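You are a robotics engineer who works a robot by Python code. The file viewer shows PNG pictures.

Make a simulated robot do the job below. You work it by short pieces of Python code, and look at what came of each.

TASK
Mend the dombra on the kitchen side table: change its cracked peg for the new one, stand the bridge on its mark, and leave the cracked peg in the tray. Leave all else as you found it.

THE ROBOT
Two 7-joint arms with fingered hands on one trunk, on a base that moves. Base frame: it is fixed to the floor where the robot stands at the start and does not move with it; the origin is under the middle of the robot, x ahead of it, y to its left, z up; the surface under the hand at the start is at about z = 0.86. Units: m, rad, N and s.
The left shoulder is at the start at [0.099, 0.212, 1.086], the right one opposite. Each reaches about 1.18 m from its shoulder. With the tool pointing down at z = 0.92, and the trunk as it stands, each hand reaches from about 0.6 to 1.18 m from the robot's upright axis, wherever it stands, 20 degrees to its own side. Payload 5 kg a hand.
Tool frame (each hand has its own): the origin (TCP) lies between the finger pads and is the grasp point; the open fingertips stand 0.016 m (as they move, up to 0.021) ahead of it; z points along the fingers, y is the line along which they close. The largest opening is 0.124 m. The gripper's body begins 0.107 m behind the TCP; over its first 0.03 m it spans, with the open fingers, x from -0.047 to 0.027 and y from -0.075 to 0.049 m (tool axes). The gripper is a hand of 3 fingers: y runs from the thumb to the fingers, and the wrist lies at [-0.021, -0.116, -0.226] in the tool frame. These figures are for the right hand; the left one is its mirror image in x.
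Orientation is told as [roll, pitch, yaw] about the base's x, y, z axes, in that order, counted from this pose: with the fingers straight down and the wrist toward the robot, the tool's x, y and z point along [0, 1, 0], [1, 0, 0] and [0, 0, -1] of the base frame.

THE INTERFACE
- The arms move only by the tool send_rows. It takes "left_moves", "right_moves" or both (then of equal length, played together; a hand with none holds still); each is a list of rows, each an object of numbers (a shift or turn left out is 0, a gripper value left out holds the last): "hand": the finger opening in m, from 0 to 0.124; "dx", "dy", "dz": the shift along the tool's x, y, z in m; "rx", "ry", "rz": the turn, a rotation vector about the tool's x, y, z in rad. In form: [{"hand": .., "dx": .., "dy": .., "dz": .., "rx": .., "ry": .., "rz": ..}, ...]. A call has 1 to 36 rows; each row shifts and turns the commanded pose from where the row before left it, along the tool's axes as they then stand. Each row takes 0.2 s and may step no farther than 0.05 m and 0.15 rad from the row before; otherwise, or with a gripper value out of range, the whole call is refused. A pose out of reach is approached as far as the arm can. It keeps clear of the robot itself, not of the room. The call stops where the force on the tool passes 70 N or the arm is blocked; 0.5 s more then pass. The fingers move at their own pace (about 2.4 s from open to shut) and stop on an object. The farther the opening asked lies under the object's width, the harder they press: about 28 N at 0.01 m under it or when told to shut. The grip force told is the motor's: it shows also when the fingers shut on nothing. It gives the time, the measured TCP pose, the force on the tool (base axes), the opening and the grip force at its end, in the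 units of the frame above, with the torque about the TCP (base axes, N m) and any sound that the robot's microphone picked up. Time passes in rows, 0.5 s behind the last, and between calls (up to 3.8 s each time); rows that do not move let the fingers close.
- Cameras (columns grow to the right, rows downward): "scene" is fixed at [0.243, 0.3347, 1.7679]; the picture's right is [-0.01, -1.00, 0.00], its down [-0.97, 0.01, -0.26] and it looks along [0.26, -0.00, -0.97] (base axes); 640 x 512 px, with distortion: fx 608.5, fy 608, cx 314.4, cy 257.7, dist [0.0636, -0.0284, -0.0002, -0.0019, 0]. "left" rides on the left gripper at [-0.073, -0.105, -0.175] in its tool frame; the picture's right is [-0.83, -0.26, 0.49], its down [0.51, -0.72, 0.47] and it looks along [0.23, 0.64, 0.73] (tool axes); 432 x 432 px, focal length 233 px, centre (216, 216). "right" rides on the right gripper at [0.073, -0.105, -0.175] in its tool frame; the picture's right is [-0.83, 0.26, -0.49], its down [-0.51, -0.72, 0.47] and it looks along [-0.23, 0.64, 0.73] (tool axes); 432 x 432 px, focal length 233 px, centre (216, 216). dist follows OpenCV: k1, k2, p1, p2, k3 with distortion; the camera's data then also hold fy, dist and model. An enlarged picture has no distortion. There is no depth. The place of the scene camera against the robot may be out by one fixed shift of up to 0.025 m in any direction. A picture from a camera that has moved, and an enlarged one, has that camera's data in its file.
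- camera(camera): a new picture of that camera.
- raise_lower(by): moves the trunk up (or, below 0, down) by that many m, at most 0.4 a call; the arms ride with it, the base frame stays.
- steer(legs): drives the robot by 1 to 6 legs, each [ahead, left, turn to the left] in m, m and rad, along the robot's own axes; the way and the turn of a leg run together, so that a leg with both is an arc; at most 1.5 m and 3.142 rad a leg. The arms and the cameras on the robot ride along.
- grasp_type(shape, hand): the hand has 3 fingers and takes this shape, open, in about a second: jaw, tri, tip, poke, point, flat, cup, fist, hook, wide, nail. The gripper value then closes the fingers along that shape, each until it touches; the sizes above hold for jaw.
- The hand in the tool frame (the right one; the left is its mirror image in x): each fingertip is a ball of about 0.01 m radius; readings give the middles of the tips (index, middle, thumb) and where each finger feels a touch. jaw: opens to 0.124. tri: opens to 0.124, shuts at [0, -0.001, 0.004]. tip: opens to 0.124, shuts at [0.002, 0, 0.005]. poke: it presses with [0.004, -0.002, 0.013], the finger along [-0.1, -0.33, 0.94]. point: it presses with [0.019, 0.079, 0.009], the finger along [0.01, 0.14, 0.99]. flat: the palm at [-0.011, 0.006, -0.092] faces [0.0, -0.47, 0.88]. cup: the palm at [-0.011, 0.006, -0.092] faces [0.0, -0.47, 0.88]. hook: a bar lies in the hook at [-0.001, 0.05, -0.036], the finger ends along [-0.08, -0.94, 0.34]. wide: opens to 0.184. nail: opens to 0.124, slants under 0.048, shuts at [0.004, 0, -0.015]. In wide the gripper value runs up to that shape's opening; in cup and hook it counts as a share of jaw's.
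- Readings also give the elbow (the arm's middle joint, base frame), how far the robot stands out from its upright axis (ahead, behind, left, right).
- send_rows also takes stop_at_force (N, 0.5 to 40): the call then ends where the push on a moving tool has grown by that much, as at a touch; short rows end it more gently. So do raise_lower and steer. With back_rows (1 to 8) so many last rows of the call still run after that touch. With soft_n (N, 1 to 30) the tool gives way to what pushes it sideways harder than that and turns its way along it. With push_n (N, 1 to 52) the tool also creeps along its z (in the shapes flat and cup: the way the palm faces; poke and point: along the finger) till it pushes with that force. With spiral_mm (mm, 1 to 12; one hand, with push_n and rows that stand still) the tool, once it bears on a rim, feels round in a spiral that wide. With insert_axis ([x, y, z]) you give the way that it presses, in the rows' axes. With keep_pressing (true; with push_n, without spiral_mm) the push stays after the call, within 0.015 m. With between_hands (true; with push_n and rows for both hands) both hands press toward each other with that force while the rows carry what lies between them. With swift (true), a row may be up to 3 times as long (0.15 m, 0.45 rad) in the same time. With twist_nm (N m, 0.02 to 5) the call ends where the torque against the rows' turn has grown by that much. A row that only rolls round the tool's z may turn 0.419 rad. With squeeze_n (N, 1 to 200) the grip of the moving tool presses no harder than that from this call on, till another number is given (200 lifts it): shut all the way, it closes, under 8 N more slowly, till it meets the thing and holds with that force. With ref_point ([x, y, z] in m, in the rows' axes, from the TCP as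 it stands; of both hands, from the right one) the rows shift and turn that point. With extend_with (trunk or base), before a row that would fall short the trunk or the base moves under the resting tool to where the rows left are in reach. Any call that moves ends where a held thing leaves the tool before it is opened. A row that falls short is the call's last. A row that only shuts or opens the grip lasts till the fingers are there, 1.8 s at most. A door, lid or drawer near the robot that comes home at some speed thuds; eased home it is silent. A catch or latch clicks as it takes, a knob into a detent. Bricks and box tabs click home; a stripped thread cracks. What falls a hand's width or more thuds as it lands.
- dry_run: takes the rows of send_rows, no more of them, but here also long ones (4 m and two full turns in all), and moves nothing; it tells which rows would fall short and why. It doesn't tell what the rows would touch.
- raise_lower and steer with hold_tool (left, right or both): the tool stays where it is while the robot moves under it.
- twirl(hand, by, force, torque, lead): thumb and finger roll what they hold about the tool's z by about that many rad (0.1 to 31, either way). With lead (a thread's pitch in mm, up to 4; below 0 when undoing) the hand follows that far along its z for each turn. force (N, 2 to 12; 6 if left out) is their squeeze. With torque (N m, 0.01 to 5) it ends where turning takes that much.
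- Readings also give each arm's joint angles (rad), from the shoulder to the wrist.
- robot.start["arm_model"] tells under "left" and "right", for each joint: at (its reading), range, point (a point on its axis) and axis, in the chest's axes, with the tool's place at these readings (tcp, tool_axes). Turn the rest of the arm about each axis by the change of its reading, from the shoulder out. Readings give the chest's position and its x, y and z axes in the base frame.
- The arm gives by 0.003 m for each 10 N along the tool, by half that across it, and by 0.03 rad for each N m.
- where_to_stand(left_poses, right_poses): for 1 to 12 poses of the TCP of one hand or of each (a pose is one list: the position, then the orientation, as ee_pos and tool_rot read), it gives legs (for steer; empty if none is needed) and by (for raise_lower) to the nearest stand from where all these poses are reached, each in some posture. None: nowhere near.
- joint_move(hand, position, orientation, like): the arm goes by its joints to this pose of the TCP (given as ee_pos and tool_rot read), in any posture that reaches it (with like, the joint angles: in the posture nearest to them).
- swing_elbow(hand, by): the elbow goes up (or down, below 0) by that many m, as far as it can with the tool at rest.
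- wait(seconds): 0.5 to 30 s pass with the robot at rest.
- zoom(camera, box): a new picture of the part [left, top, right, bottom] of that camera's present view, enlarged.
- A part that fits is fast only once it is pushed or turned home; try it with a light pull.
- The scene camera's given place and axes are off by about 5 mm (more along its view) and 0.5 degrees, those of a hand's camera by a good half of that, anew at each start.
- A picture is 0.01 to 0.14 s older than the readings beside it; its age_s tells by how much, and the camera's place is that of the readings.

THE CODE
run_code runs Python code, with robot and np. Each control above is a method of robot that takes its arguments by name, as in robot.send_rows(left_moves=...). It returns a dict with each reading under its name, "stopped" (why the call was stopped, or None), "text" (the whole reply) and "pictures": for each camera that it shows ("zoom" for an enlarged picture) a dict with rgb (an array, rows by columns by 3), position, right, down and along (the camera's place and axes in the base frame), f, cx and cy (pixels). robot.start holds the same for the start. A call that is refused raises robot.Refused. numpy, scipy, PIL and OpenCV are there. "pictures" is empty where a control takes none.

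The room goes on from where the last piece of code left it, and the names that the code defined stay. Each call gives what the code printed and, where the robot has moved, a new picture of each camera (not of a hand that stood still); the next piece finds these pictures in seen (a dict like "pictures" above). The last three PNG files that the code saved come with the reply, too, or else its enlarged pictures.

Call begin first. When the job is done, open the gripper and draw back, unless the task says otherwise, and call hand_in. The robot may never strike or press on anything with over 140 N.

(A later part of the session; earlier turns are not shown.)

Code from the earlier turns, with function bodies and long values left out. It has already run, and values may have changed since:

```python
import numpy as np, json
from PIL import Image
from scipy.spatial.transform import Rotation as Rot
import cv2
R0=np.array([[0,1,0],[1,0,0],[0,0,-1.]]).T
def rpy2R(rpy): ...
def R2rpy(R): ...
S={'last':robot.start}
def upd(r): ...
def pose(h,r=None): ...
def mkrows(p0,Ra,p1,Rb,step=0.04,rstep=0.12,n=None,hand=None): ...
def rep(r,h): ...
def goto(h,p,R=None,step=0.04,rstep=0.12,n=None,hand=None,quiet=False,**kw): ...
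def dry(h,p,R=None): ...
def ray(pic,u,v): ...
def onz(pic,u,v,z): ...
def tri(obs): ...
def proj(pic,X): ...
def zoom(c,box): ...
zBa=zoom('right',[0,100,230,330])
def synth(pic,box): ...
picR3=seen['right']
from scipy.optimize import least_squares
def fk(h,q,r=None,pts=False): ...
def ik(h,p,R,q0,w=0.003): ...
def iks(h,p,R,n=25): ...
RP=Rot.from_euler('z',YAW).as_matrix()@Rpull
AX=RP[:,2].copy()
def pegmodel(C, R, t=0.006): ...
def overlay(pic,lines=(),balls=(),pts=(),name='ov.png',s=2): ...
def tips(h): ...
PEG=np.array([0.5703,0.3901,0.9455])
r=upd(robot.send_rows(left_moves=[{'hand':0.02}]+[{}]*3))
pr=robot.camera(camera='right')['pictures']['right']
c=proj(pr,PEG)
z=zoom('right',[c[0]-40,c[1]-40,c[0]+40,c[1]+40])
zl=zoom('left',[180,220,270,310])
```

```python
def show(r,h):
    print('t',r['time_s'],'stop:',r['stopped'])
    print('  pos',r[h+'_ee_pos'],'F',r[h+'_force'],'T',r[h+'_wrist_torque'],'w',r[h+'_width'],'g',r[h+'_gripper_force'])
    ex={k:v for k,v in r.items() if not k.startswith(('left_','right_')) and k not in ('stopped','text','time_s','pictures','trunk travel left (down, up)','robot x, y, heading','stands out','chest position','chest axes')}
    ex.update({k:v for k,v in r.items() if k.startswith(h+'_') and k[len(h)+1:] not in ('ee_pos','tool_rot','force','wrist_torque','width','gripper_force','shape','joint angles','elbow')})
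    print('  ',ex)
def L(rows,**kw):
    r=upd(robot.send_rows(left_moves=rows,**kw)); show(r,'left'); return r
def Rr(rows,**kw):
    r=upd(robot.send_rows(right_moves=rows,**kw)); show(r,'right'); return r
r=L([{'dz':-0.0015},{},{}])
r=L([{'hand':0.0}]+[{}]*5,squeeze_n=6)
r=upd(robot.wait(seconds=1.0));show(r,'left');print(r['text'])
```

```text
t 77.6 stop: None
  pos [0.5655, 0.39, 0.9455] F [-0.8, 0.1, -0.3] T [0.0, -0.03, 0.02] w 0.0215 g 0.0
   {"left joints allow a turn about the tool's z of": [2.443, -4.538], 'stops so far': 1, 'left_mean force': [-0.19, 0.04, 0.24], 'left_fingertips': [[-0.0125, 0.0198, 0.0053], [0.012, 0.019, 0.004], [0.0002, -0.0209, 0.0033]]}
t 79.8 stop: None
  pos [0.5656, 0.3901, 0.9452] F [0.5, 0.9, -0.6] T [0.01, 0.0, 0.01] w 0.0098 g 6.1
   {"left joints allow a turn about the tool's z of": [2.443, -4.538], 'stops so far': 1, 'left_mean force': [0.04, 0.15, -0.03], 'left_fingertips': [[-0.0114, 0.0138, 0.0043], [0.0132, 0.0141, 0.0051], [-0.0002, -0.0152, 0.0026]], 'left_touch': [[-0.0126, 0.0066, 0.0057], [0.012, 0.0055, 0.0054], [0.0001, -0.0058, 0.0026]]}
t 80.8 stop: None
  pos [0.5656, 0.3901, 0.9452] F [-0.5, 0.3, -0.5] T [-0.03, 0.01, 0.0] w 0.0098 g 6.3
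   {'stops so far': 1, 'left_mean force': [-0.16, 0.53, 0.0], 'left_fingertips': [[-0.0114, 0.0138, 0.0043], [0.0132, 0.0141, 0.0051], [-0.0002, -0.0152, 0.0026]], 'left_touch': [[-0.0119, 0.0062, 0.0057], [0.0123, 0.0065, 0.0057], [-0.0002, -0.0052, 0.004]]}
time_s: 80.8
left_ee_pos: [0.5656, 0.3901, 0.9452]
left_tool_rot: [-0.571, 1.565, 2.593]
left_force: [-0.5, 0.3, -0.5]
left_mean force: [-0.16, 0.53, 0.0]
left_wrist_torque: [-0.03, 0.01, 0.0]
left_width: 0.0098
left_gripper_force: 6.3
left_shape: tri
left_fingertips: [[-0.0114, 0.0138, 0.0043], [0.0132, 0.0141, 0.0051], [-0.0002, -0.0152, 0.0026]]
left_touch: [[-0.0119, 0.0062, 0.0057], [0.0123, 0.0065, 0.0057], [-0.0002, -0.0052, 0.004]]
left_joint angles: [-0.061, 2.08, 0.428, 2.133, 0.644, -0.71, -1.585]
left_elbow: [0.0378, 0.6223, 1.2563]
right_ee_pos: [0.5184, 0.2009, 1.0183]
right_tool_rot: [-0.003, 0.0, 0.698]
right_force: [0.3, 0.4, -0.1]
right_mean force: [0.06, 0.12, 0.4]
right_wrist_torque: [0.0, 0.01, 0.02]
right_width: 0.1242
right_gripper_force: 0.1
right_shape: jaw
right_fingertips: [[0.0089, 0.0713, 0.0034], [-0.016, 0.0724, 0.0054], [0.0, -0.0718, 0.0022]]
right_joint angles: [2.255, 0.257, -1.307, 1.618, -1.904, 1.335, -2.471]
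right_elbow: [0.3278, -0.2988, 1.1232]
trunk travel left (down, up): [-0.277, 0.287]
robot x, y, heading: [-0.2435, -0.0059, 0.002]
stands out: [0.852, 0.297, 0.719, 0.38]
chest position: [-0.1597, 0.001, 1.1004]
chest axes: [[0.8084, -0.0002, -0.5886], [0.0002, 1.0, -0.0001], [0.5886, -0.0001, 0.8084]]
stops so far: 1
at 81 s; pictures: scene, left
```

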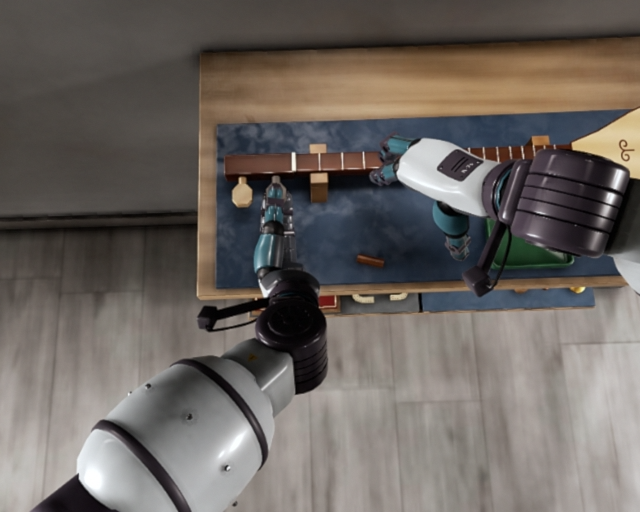

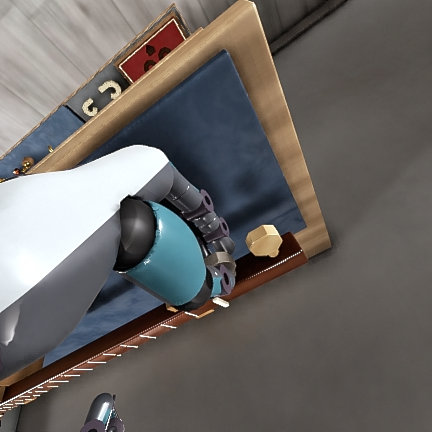

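```python
r=L([{'hand':0.0}]+[{}]*3,squeeze_n=18)
P_seat,R_seat=pose('left')
zl_seat=zoom('left',[180,220,270,310])
zs_seat=zoom('scene',[235,135,320,220])
zr_seat=zoom('right',[c[0]-40,c[1]-40,c[0]+40,c[1]+40])
for i in range(3):
    r=L([{'dz':-0.001}]+[{}]*2,stop_at_force=10)
    if r['stopped'] or abs(r['left_force'][0])>8: break
zs=zoom('scene',[235,135,320,220])
```

```text
t 82.6 stop: None
  pos [0.5638, 0.3901, 0.9472] F [-0.7, -1.2, 0.5] T [0.02, 0.04, -0.05] w 0.0097 g 17.3
   {"left joints allow a turn about the tool's z of": [2.443, -4.538], 'stops so far': 1, 'left_mean force': [-0.12, -0.13, -0.12], 'left_fingertips': [[-0.0129, 0.0132, 0.005], [0.0114, 0.0128, 0.0051], [0.0003, -0.0139, 0.0028]], 'left_touch': [[-0.0129, 0.0063, 0.0037], [0.0118, 0.0059, 0.005], [0.0005, -0.0065, 0.003]]}
t 83.3 stop: None
  pos [0.564, 0.3898, 0.9454] F [1.3, -1.6, -0.2] T [-0.01, 0.02, -0.05] w 0.0097 g 18.1
   {"left joints allow a turn about the tool's z of": [2.443, -4.538], 'stops so far': 1, 'left_mean force': [1.01, -1.74, -0.27], 'left_fingertips': [[-0.0129, 0.0132, 0.005], [0.0114, 0.0128, 0.0051], [0.0003, -0.0139, 0.0028]], 'left_touch': [[-0.0135, 0.0062, 0.004], [0.0114, 0.006, 0.0048], [-0.0002, -0.0055, 0.003]]}
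t 84.1 stop: None
  pos [0.5639, 0.3898, 0.9458] F [2.9, -1.0, 1.4] T [0.01, 0.08, -0.04] w 0.0095 g 17.9
   {"left joints allow a turn about the tool's z of": [2.443, -4.538], 'stops so far': 1, 'left_mean force': [2.16, -1.34, -0.12], 'left_fingertips': [[-0.0129, 0.0132, 0.005], [0.0114, 0.0128, 0.0051], [0.0003, -0.0139, 0.0028]], 'left_touch': [[-0.0131, 0.0066, 0.005], [0.0118, 0.0067, 0.0048], [0.001, -0.0056, 0.0034]]}
t 84.9 stop: None
  pos [0.5637, 0.3897, 0.9455] F [4.3, -1.0, -0.8] T [0.03, 0.05, -0.04] w 0.0094 g 17.5
   {"left joints allow a turn about the tool's z of": [2.443, -4.538], 'stops so far': 1, 'left_mean force': [4.03, -1.38, -0.18], 'left_fingertips': [[-0.0129, 0.0132, 0.005], [0.0114, 0.0128, 0.0051], [0.0003, -0.0139, 0.0028]], 'left_touch': [[-0.0124, 0.0063, 0.005], [0.0115, 0.0059, 0.0046], [-0.0002, -0.006, 0.0032]]}
at 85 s; pictures: scene, 119_zoom.png, 120_zoom.png, 124_zoom.png
```

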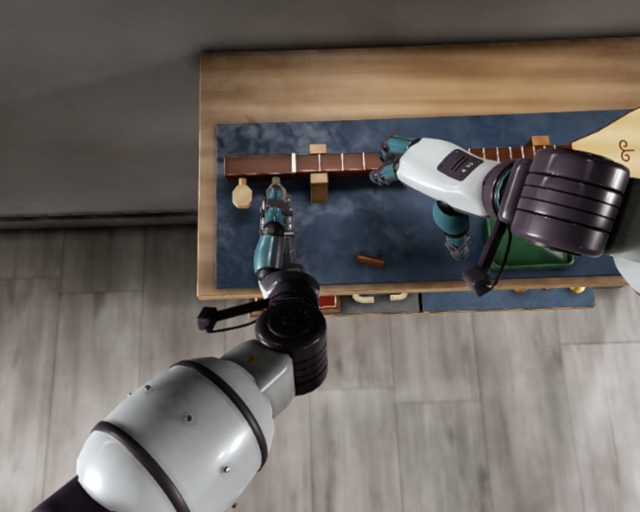

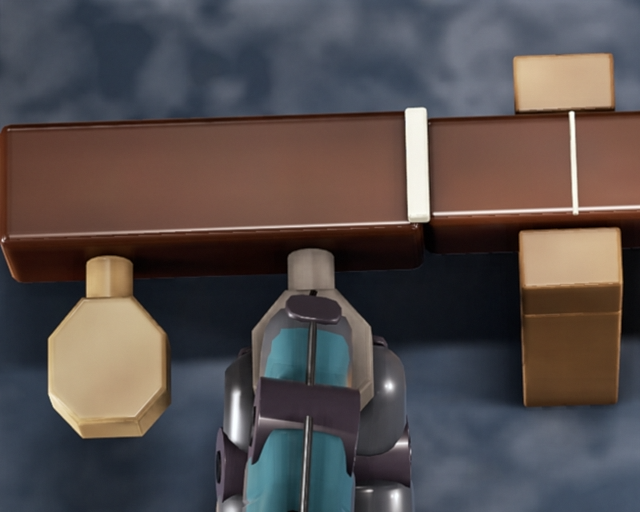

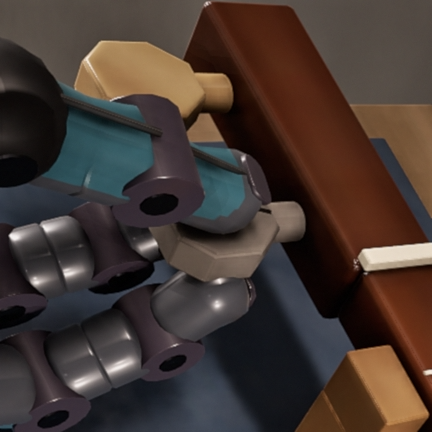

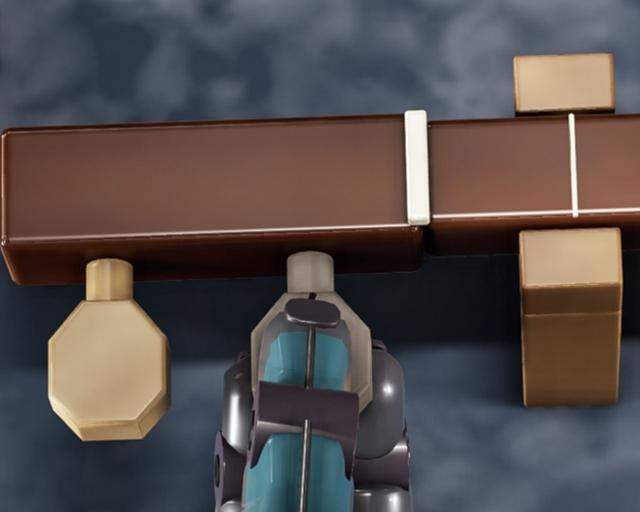

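```python
def brief(r,h='left'):
    p,R=pose(h,r)
    print(r['time_s'],r['stopped'],p,'F',r.get(h+'_mean force',r[h+'_force']),'T',r[h+'_wrist_torque'],'w',r[h+'_width'],'g',r[h+'_gripper_force'],{k:v for k,v in r.items() if 'sound' in k or 'heard' in k})
for i in range(5):
    r=upd(robot.send_rows(left_moves=[{'dz':-0.001},{},{}],stop_at_force=10));brief(r)
    if r['stopped'] or abs(r['left_mean force'][0])>10: break
zs=zoom('scene',[235,135,320,220])
zr=zoom('right',[c[0]-40,c[1]-40,c[0]+40,c[1]+40])
```

```text
85.7 None [0.5629 0.39   0.9454] F [5.81, -1.47, -0.14] T [0.01, 0.06, -0.06] w 0.0094 g 18.3 {}
86.5 None [0.5628 0.39   0.9454] F [5.76, -1.27, 0.03] T [-0.01, 0.1, -0.06] w 0.0094 g 17.7 {}
87.3 None [0.5633 0.3901 0.946 ] F [6.18, -0.89, 0.01] T [0.02, 0.03, -0.03] w 0.009 g 18.6 {}
88.1 None [0.5618 0.3909 0.9463] F [6.35, -1.08, 0.03] T [-0.02, 0.04, -0.01] w 0.009 g 18.0 {}
88.9 None [0.5608 0.3899 0.9457] F [5.92, -0.79, -0.18] T [-0.01, 0.04, -0.02] w 0.0089 g 18.0 {}
at 89 s; pictures: scene, left, 131_zoom.png, 132_zoom.png
```

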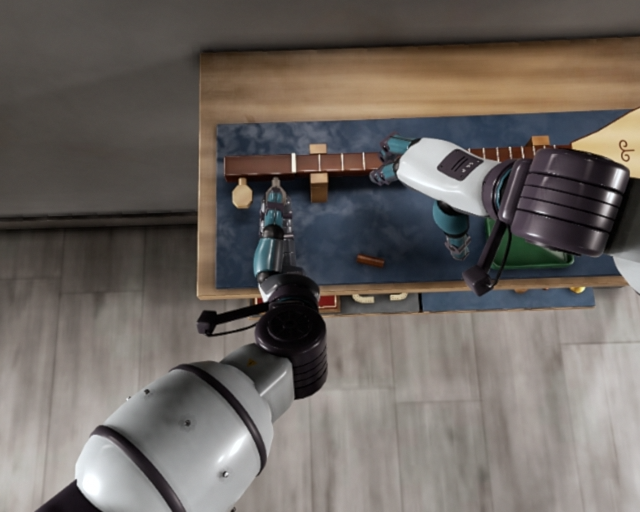

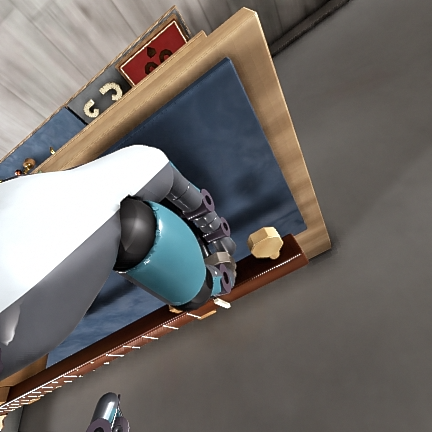

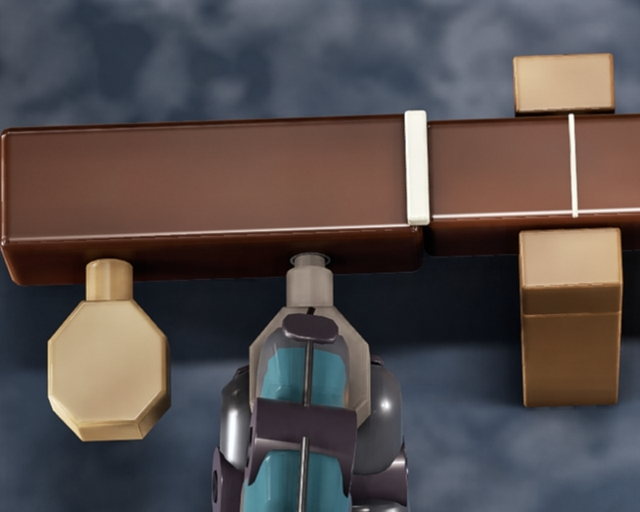

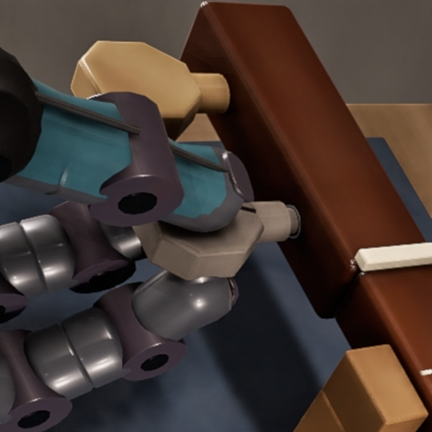

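```python
for i in range(7):
    r=upd(robot.send_rows(left_moves=[{'dz':-0.002},{'dz':-0.002},{},{}],stop_at_force=10));brief(r)
    if r['stopped'] or abs(r['left_mean force'][0])>12: break
r=upd(robot.wait(seconds=0.5));brief(r)
P_out,R_out=pose('left')
zs_out=zoom('scene',[235,150,320,235])
zr_out=zoom('right',[c[0]-40,c[1]-40,c[0]+40,c[1]+40])
zl_out=zoom('left',[190,230,270,310])
```

```text
89.9 None [0.5537 0.3898 0.9457] F [2.13, -0.31, 0.03] T [-0.02, 0.04, -0.07] w 0.009 g 17.8 {}
91.1 None [0.5483 0.3908 0.946 ] F [-0.04, -0.45, 0.36] T [0.0, 0.02, -0.01] w 0.009 g 18.0 {'heard': 'pop'}
92.1 None [0.5456 0.3888 0.9452] F [0.0, 0.22, -0.15] T [-0.04, 0.01, 0.02] w 0.009 g 17.5 {}
93.1 None [0.5406 0.3893 0.9454] F [-0.2, 0.05, 0.03] T [-0.01, -0.04, 0.01] w 0.009 g 17.7 {}
94.1 None [0.5365 0.3886 0.9463] F [-0.03, 0.23, -0.15] T [0.01, 0.0, 0.0] w 0.009 g 18.1 {}
95.3 None [0.5318 0.3888 0.9465] F [0.11, -0.02, -0.03] T [0.0, 0.01, 0.05] w 0.009 g 18.3 {}
96.3 None [0.5298 0.3891 0.9467] F [0.09, 0.23, 0.34] T [0.01, 0.0, -0.01] w 0.0086 g 18.1 {}
96.8 None [0.5295 0.3892 0.9468] F [-0.01, 0.39, 0.19] T [0.02, -0.03, 0.01] w 0.0086 g 18.4 {}
at 97 s; pictures: scene, left, 142_zoom.png, 143_zoom.png, 144_zoom.png
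```

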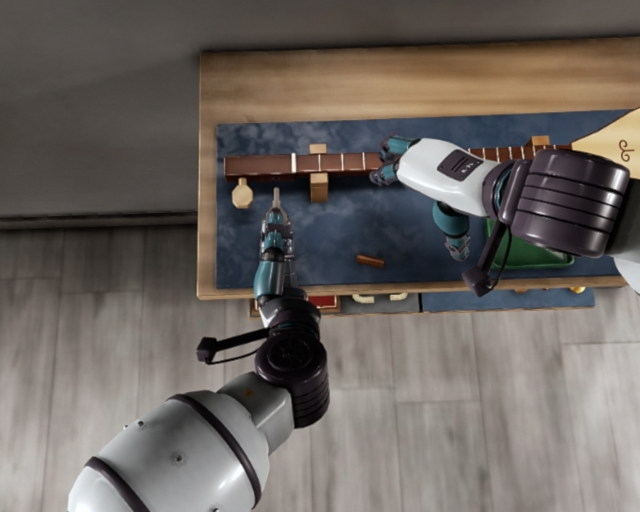

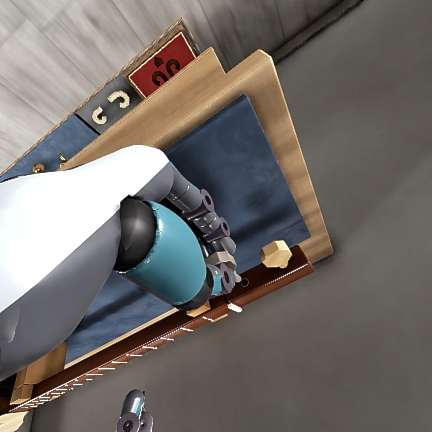

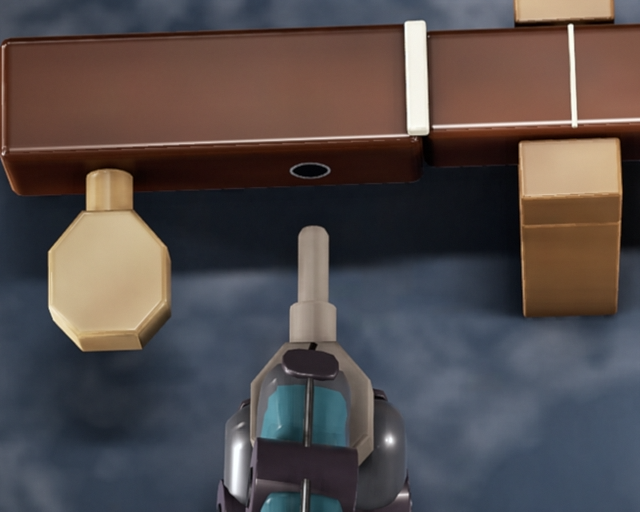

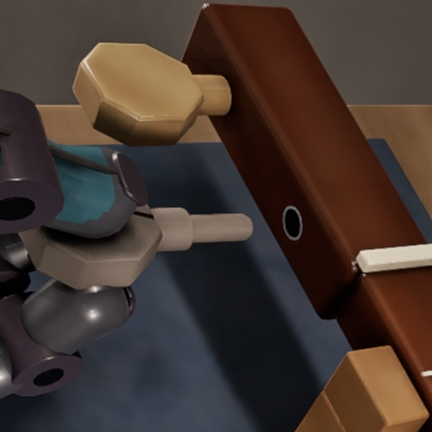

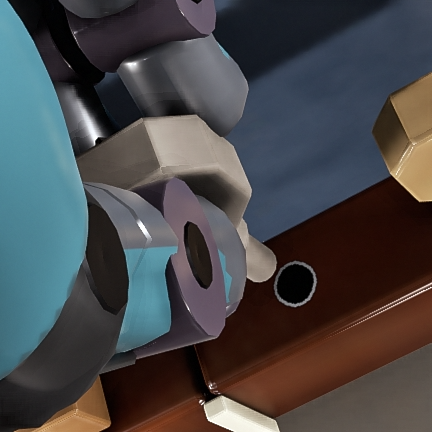

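```python
H_,e=tri([(zr_out,292,223),(zl_out,295.5,283)]);print('hole',H_,e)
T_,e=tri([(zr_out,246,226),(zl_out,261,264)]);print('tip',T_,e, 'tool',R_out.T@(T_-P_out))
print({k:v for k,v in zs_out.items() if k!='rgb'})
r=goto('left',[0.47,0.39,0.955],step=0.02,quiet=True)
r=goto('left',[0.47,0.52,1.13],step=0.03)
q,e,mg=ik('left',np.array([0.50,0.56,1.13]),R0,np.array([-0.3,1.567,1.5,1.929,1.546,-1.511,0.358]));print(q,e,mg)
```

```text
hole [0.5966 0.3914 0.9435] [0.0013, 0.0013]
tip [0.5808 0.3906 0.9439] [0.001, 0.001] tool [-0.0003  0.0027  0.0513]
{'position': array([0.243 , 0.3347, 1.7679]), 'right': array([-0.0115, -0.9999,  0.    ]), 'down': array([-0.9666,  0.0111, -0.2561]), 'along': array([ 0.2561, -0.0029, -0.9666]), 'f': 3669.8, 'cx': 541.7, 'cy': 648.5, 'age_s': 0.127}
t 100.2 stopped None
   left ee_pos [0.4696, 0.5198, 1.1331]
   left tool_rot [-0.941, 1.558, 2.228]
   left force [-0.2, -0.5, 0.1]
   left wrist_torque [-0.04, -0.02, 0.05]
   left width 0.0073
   left gripper_force 17.9
   left joint angles [0.998, 1.864, -0.168, 2.142, 1.346, -0.84, -2.407]
   left elbow [-0.1591, 0.672, 1.2231]
[ 0.1297  1.9018  0.7923  1.5867  1.7091 -1.1989  0.268 ] 6.985041635571703e-06 0.6637966495538101
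at 100 s; pictures: scene, left
```

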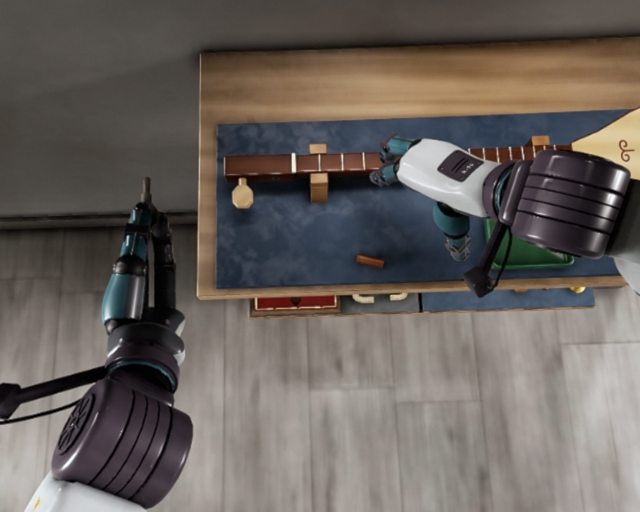

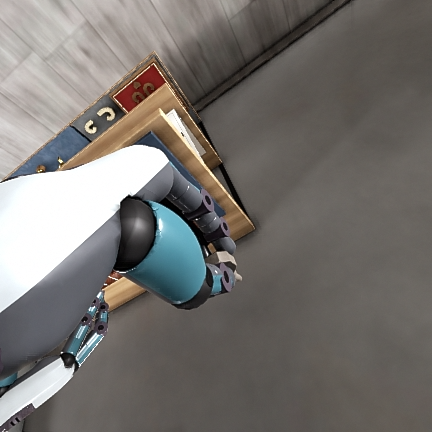

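```python
show(S['last'],'left')
zl=zoom('left',[190,230,270,310])
r=L([{'hand':0.0},{},{}],squeeze_n=8)
r=upd(robot.wait(seconds=1.0));show(r,'left')
zl2=zoom('left',[190,230,270,310])
zs=zoom('scene',[100,160,200,260])
```

```text
t 100.2 stop: None
  pos [0.4696, 0.5198, 1.1331] F [-0.2, -0.5, 0.1] T [-0.04, -0.02, 0.05] w 0.0073 g 17.9
   {"left joints allow a turn about the tool's z of": [2.967, -1.396], 'stops so far': 1, 'left_fingertips': [[-0.0127, 0.0138, 0.005], [0.0118, 0.0126, 0.0055], [-0.001, -0.0134, 0.0027]], 'left_touch': [[-0.0129, 0.0066, 0.0051], [0.0122, 0.0057, 0.005], [0.0, -0.0061, 0.0024]]}
t 101.2 stop: None
  pos [0.47, 0.5201, 1.1335] F [-0.2, 0.5, -0.1] T [0.03, 0.01, -0.01] w 0.0096 g 8.4
   {"left joints allow a turn about the tool's z of": [2.967, -1.396], 'stops so far': 1, 'left_mean force': [0.09, 0.09, -0.02], 'left_fingertips': [[-0.0127, 0.0138, 0.005], [0.0124, 0.0139, 0.0035], [-0.0004, -0.0146, 0.0028]], 'left_touch': [[-0.0114, 0.0061, 0.0047], [0.0115, 0.0047, 0.0043], [0.0002, -0.007, 0.0032]]}
t 102.2 stop: None
  pos [0.47, 0.5202, 1.1335] F [-0.1, 0.8, 0.1] T [0.01, -0.03, 0.01] w 0.0075 g 7.7
   {'stops so far': 1, 'left_mean force': [-0.32, 0.05, 0.1], 'left_fingertips': [[-0.0134, 0.0129, 0.0047], [0.0113, 0.0123, 0.0059], [-0.0004, -0.0146, 0.0028]], 'left_touch': [[-0.0137, 0.0063, 0.0051], [0.0122, 0.0065, 0.0041], [0.0003, -0.0061, 0.0036]]}
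at 102 s; pictures: scene, left, 149_zoom.png, 152_zoom.png, 153_zoom.png
```

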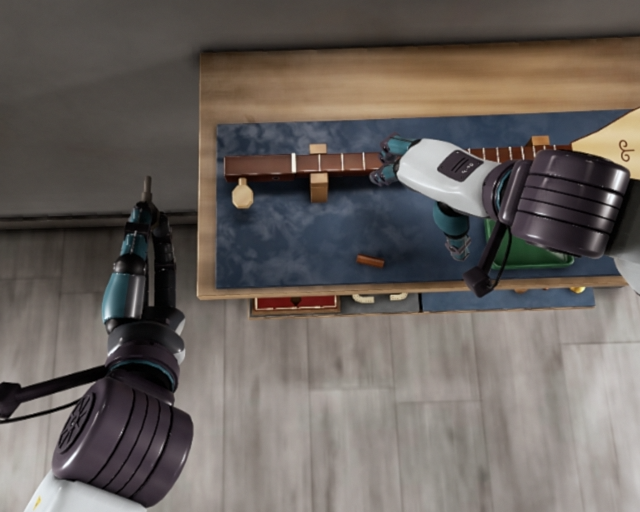

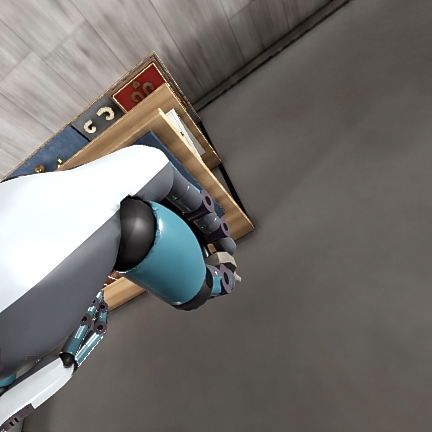

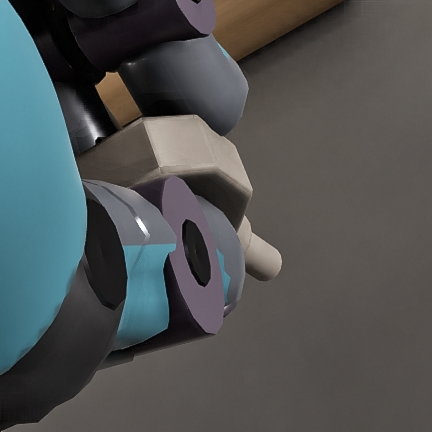

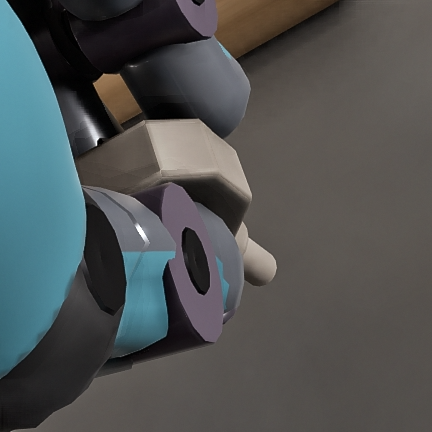

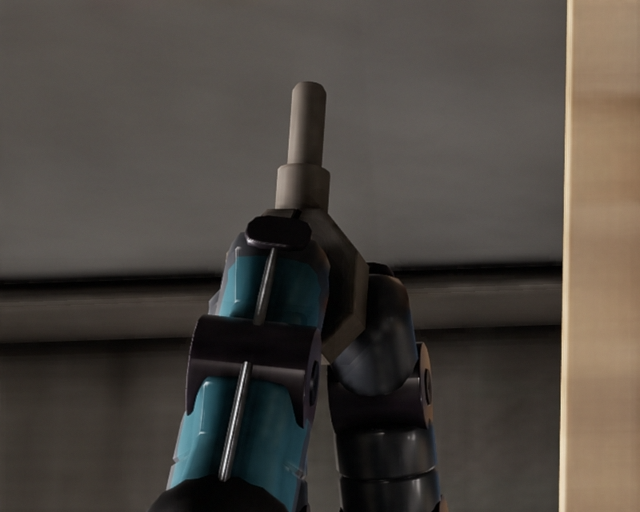

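```python
r=L([{'hand':0.0},{},{}],squeeze_n=12)
r=goto('right',[0.52,0.10,1.08],[0,0,0.3],quiet=True)
r=goto('right',[0.55,-0.25,1.08],[0,0,0.0],quiet=True)
r=goto('left',[0.50,0.44,1.13],quiet=True)
q,e,mg=ik('left',np.array([0.50,0.44,1.13]),R0,np.array([0.13,1.9,0.8,1.6,1.7,-1.2,0.27]));print(q,e,mg)
q0=np.array(S['last']['left_joint angles'])
path=[fk('left',q0+(q-q0)*s) for s in np.linspace(0,1,9)]
pS=np.array([0.50,0.44,1.13])
rows=[];pc,Rc=pose('left')
for p_,R_ in path[1:]:
    rows+=mkrows(pc,Rc,pS,R_,rstep=0.13);pc,Rc=pS,R_
print(len(rows)); print(robot.dry_run(left_moves=rows)['text'])
```

```text
t 102.9 stop: None
  pos [0.47, 0.5201, 1.1335] F [0.2, -0.2, 0.3] T [0.0, 0.02, -0.03] w 0.0068 g 12.3
   {"left joints allow a turn about the tool's z of": [2.967, -1.396], 'stops so far': 1, 'left_mean force': [0.13, 0.04, 0.14], 'left_fingertips': [[-0.0134, 0.0129, 0.0047], [0.0129, 0.0129, 0.005], [0.0, -0.0143, 0.0041]], 'left_touch': [[-0.0129, 0.0063, 0.0053], [0.0131, 0.0055, 0.0042], [-0.0003, -0.0068, 0.0027]]}
[ 0.0742  1.9809  0.8699  1.7602  1.6523 -1.1929  0.5328] 7.226165271531089e-06 0.5847261658480809
31
every row is in reach
left fingertips at the last pose, as now bent (base frame): [[0.514, 0.429, 1.127], [0.514, 0.453, 1.127], [0.487, 0.441, 1.129]]
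at 108 s; pictures: scene, right, left
```

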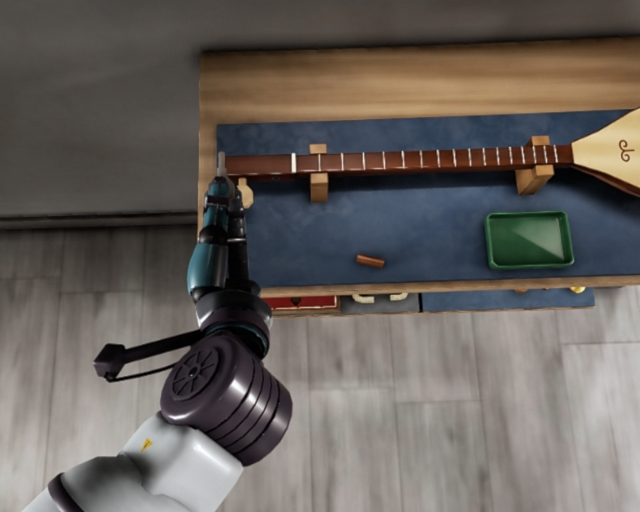

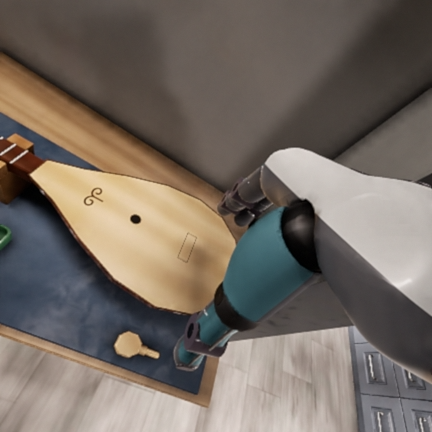

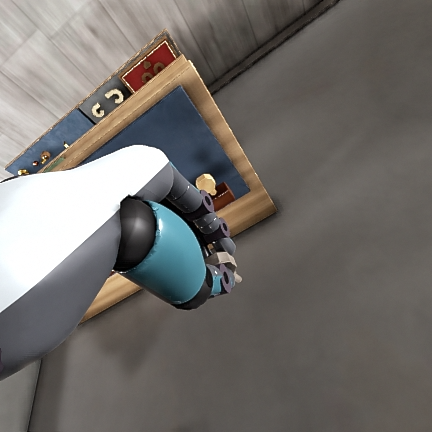

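```python
pR=seen['right']
r=L(rows); print(r['left_tool_rot'],r['left_joint angles'])
for uv in [(252,338),(352,324)]: print(uv,onz(pR,*uv,0))
for uv in [(170,288),(215,255),(150,278)]: print(uv,onz(picR3,*uv,0))
print('belly rim')
for uv in [(148,232),(218,277),(282,298),(335,287),(368,258)]: print(uv,onz(zBa,*uv,0.9575))
Image.fromarray(cv2.resize(picR3['rgb'],None,fx=2,fy=2,interpolation=cv2.INTER_CUBIC)).save('a.png')
```

```text
t 115.5 stop: None
  pos [0.5011, 0.441, 1.1314] F [-0.1, -0.2, 0.0] T [-0.01, 0.01, 0.02] w 0.0079 g 12.3
   {"left joints allow a turn about the tool's z of": [2.269, -2.269], 'stops so far': 1, 'left_fingertips': [[-0.0123, 0.0132, 0.0054], [0.0121, 0.0126, 0.0043], [-0.0002, -0.014, 0.003]], 'left_touch': [[-0.0117, 0.0061, 0.0053], [0.0127, 0.006, 0.0044], [0.0005, -0.0058, 0.003]]}
[0.0, 0.004, -0.001] [0.295, 2.105, 0.527, 1.752, 1.803, -1.026, 0.492]
(252, 338) [ 0.8661 -1.0528  0.    ]
(352, 324) [ 1.3183 -1.9849  0.    ]
(170, 288) [ 0.6315 -0.5534  0.    ]
(215, 255) [ 0.9677 -0.7516  0.    ]
(150, 278) [ 0.6318 -0.4275  0.    ]
belly rim
(148, 232) [ 0.5361 -0.1837  0.9575]
(218, 277) [ 0.5301 -0.2399  0.9575]
(282, 298) [ 0.5382 -0.2875  0.9575]
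(335, 287) [ 0.5677 -0.3214  0.9575]
(368, 258) [ 0.6085 -0.338   0.9575]
at 116 s; pictures: scene, left, a.png
```

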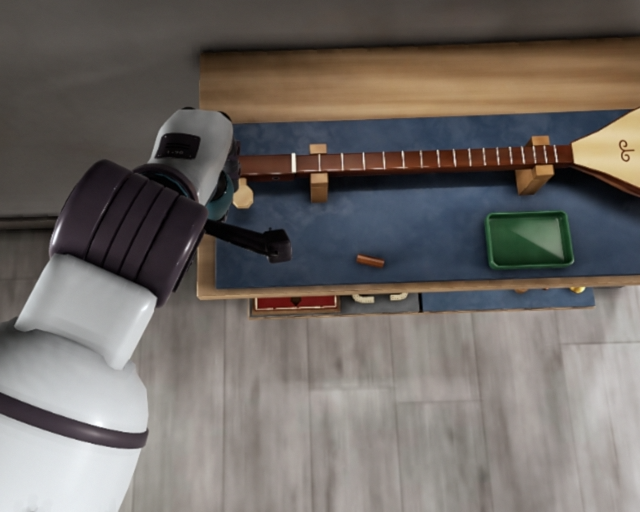

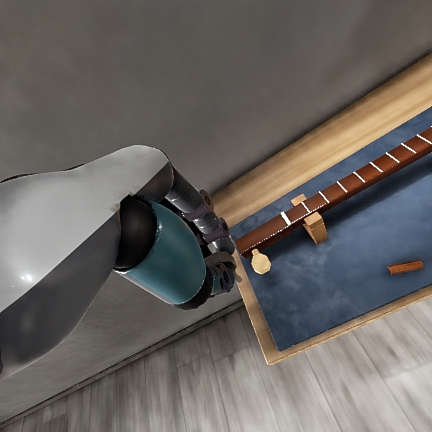

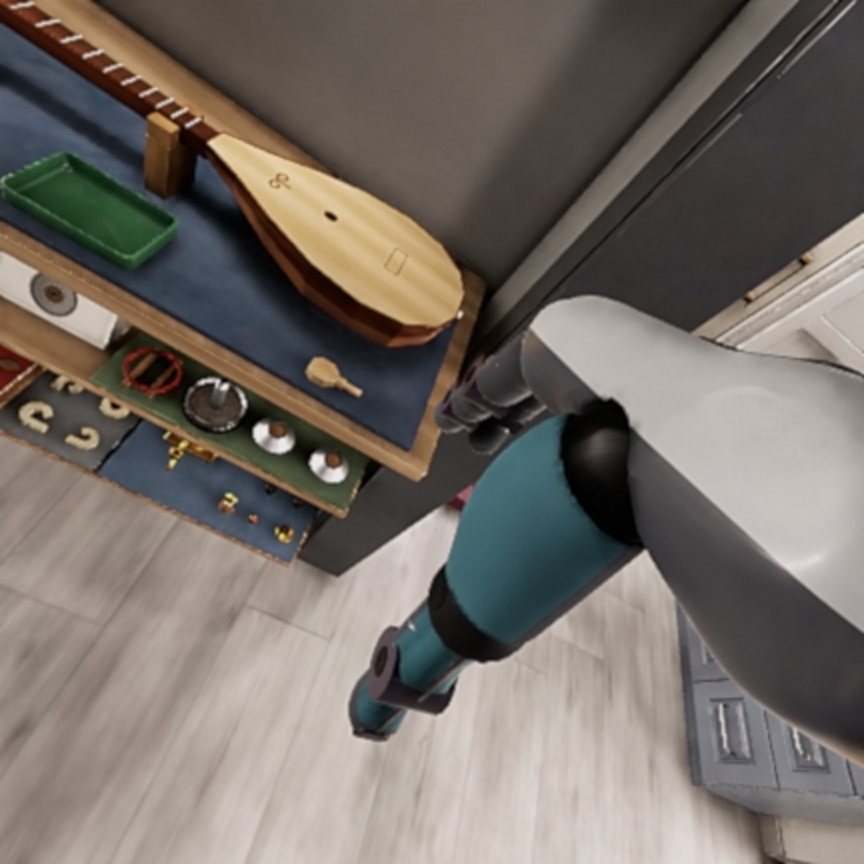

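```python
MARK=np.array([0.625,-0.2492,0.9575]);SH=np.array([0.6234,-0.1644,0.9575]);NP=np.array([0.4923,-0.255,0.88])
def zoomat(cam,pic,X,half):
    c=proj(pic,X);W=pic['rgb'].shape[1];Hh=pic['rgb'].shape[0]
    x0=int(np.clip(c[0]-half,0,W-2*half));y0=int(np.clip(c[1]-half,0,Hh-2*half))
    return zoom(cam,[x0,y0,x0+2*half,y0+2*half])
def campose(h,p,R):
    s=1 if h=='right' else -1
    return dict(position=p+R@np.array([0.073*s,-0.105,-0.175]),right=R@np.array([-0.83,0.26*s,-0.49*s]),down=R@np.array([-0.51*s,-0.72,0.47]),along=R@np.array([-0.23*s,0.64,0.73]),f=233,cx=216,cy=216)
def leanR(yaw,th): return rpy2R([0,0,yaw])@Rot.from_euler('y',-th).as_matrix()
print(leanR(0.716,0.785))
views=[([0.55,-0.27,1.08],rpy2R([0,0,0])),([0.57,-0.31,1.01],rpy2R([0,0,0])),([0.53,-0.34,1.06],rpy2R([0,0,0.45])),([0.46,-0.30,1.0],rpy2R([0,0,0.2])),([0.52,-0.20,1.04],rpy2R([0,0,-0.7])),([0.54,-0.16,1.05],rpy2R([0,0,-1.3])),([0.50,-0.2,1.16],rpy2R([0,0,-0.5]))]
for p,R in views:
    cp=campose('right',np.array(p),R);print(p,proj(cp,MARK),proj(cp,SH),proj(cp,NP))
```

```text
[[-0.4643  0.7544  0.4639]
 [ 0.5337  0.6564 -0.5333]
 [-0.7068  0.     -0.7074]]
[0.55, -0.27, 1.08] [178.3492 240.9298] [125.0247 212.2235] [125.4671 342.1126]
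[0.57, -0.31, 1.01] [164.6823 214.2367] [ 94.6937 174.9767] [ 94.4625 342.7477]
[0.53, -0.34, 1.06] [183.9544 203.8731] [149.185  162.3485] [ 99.0968 272.7954]
[0.46, -0.3, 1.0] [223.9278 170.2313] [179.3375 132.2005] [159.0591 254.1381]
[0.52, -0.2, 1.04] [192.4232 206.8014] [133.3415 211.4168] [200.864  308.4063]
[0.54, -0.16, 1.05] [172.174  201.7615] [130.5204 239.3432] [215.1684 275.8655]
[0.5, -0.2, 1.16] [175.6706 234.2517] [128.9378 231.9965] [170.0836 315.335 ]
at 116 s; pictures: none, as the robot has not moved
```

```python
views=[([0.55,-0.27,1.08],rpy2R([0,0,0])),([0.57,-0.31,1.02],rpy2R([0,0,0])),([0.53,-0.34,1.06],rpy2R([0,0,0.45])),([0.49,-0.33,1.02],rpy2R([0,0,0.1])),([0.53,-0.22,1.04],rpy2R([0,0,-0.7])),([0.54,-0.17,1.05],rpy2R([0,0,-1.2])),([0.50,-0.2,1.16],rpy2R([0,0,-0.5]))]
CV=[]
for p,R in views:
    p0,Ra=pose('right');d=robot.dry_run(right_moves=mkrows(p0,Ra,p,R))
    if not d['text'].startswith('every row'): print('skip',p,d['text']);continue
    r=goto('right',p,R,quiet=True);r=upd(robot.wait(seconds=0.6))
    pic=robot.camera(camera='right')['pictures']['right']
    CV.append(dict(full=pic,mark=zoomat('right',pic,MARK,36),hole=zoomat('right',pic,SH,36),peg=zoomat('right',pic,NP,42),r=r))
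    print(r['right_ee_pos'],r['right_tool_rot'],r['right_elbow'],r['stopped'],r['left_width'],r['left_gripper_force'])
def ortho(pic,C,half,res=0.0001,Rz=np.eye(3)):
    n=int(2*half/res);g=(np.arange(n)+0.5)*res-half
    X=C+(-g[:,None,None])*Rz[:,0]+(-g[None,:,None])*Rz[:,1]
    d=X-pic['position'];z=d@pic['along']
    u=pic['cx']+pic['f']*(d@pic['right'])/z-0.5;v=pic['cy']+pic['f']*(d@pic['down'])/z-0.5
    return cv2.remap(np.ascontiguousarray(pic['rgb']).astype(np.uint8),u.astype(np.float32),v.astype(np.float32),cv2.INTER_CUBIC)
Image.fromarray(np.vstack([np.hstack([ortho(v[k],C,0.036,0.0003) for v in CV]) for k,C in [('mark',MARK),('hole',SH),('peg',NP+[0,-0.005,0.002])]])).save('cal.png')
```

```text
[0.551, -0.2688, 1.0809] [0.002, -0.003, 0.001] [0.152, -0.5892, 1.1311] None 0.0079 11.8
[0.5687, -0.3107, 1.0187] [-0.004, 0.001, -0.002] [0.1328, -0.6008, 1.1071] None 0.0079 12.4
[0.5296, -0.3389, 1.0609] [0.003, -0.004, 0.451] [0.0926, -0.6294, 1.1093] None 0.0079 11.7
[0.4893, -0.3319, 1.0192] [0.002, -0.003, 0.103] [0.0628, -0.6451, 1.1036] None 0.008 11.7
[0.5312, -0.2179, 1.0395] [-0.005, 0.003, -0.703] [0.2081, -0.5283, 1.162] None 0.008 12.1
[0.5394, -0.1713, 1.0487] [0.001, -0.009, -1.196] [0.2411, -0.4421, 1.2608] None 0.0087 11.9
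[0.4982, -0.1995, 1.1612] [0.001, 0.0, -0.501] [0.1623, -0.5249, 1.2762] None 0.0087 11.5
at 130 s; pictures: scene, right, cal.png
```

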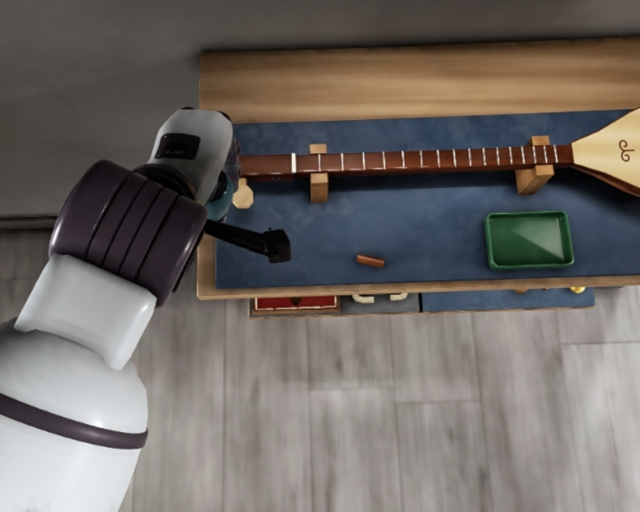

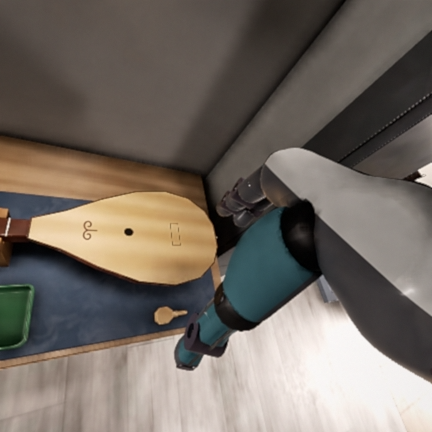

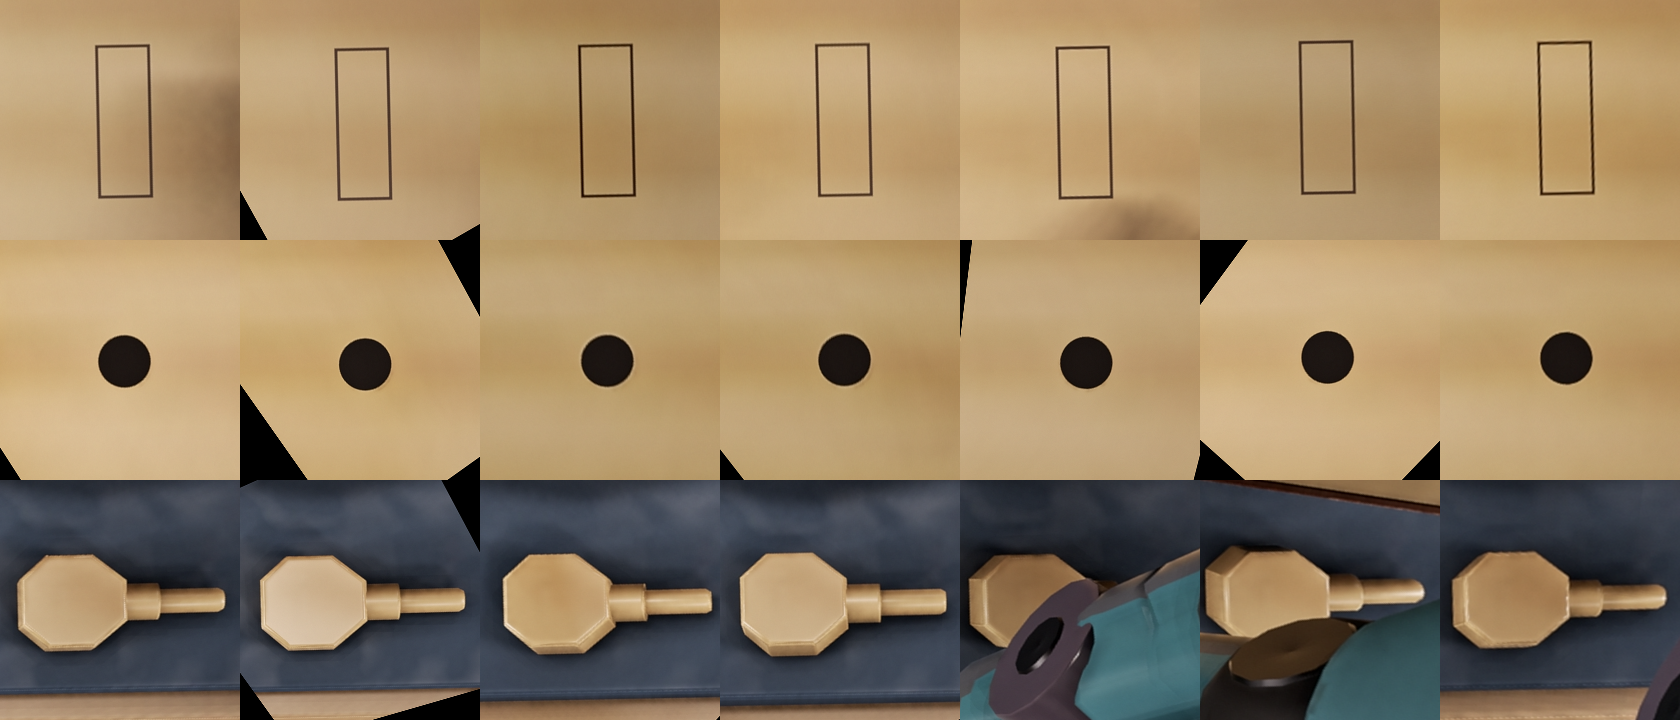

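```python
def o2w(C,half,res,r_,c_): return C+np.array([half-(r_+0.5)*res,half-(c_+0.5)*res,0])
obs=[]
for i,v in enumerate(CV):
    g=ortho(v['hole'],SH,0.015).astype(float).sum(2);m=g<200;rr_,cc_=np.nonzero(m)
    obs.append((i,0,v['hole'],proj(v['hole'],o2w(SH,0.015,1e-4,rr_.mean(),cc_.mean()))))
    g=ortho(v['mark'],MARK,0.027).astype(np.float32).sum(2);bg=cv2.GaussianBlur(g,(0,0),12);m=(g<bg*0.8)
    m[:,:140]=0;m[:,420:]=0
    rr_,cc_=np.nonzero(m);(cx_,cy_),(w_,h_),an=cv2.minAreaRect(np.c_[cc_,rr_].astype(np.float32))
    print(i,round(w_,1),round(h_,1),round(an,2))
    obs.append((i,1,v['mark'],proj(v['mark'],o2w(MARK,0.027,1e-4,cy_,cx_))))
Image.fromarray(np.hstack([ortho(CV[i]['peg'],np.array([0.4923,-0.26,0.882]),0.036,0.00012) for i in (1,2,6)])).save('peg.png')
def fixpic(pic,d):
    M=np.c_[pic['right'],pic['down'],pic['along']];M2=M@Rot.from_rotvec(d[3:]).as_matrix()
    q=dict(pic);q['position']=pic['position']+M@d[:3];q['right'],q['down'],q['along']=M2.T;return q
def res(x):
    out=[]
    for i,k,pic,uv in obs:
        q=fixpic(pic,x[:6]);X=x[6+3*k:9+3*k]
        out+=list((proj(q,X)-uv)/pic['f']*((X-q['position'])@q['along'])/0.0004)
    return np.r_[out,x[:3]/0.002,x[3:6]/0.004]
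s=least_squares(res,np.r_[np.zeros(6),SH,MARK]);print(s.x,np.std(s.fun[:-6])*0.4)
cov=np.linalg.inv(s.jac.T@s.jac);print(np.sqrt(np.diag(cov)))
```

```text
0 460.0 164.2 88.81
1 457.2 163.6 88.74
2 459.3 164.4 88.82
3 459.0 164.3 88.87
4 458.5 163.4 88.79
5 461.1 164.0 89.04
6 461.2 164.7 88.92
[ 0.0016 -0.0014  0.0016 -0.004  -0.0026 -0.0032  0.6229 -0.1674  0.9578
  0.6247 -0.2515  0.9579] 0.32702409380570974
[0.0012 0.0012 0.0016 0.0019 0.002  0.0026 0.0004 0.0004 0.0022 0.0003
 0.0003 0.0022]
at 130 s; pictures: peg.png
```

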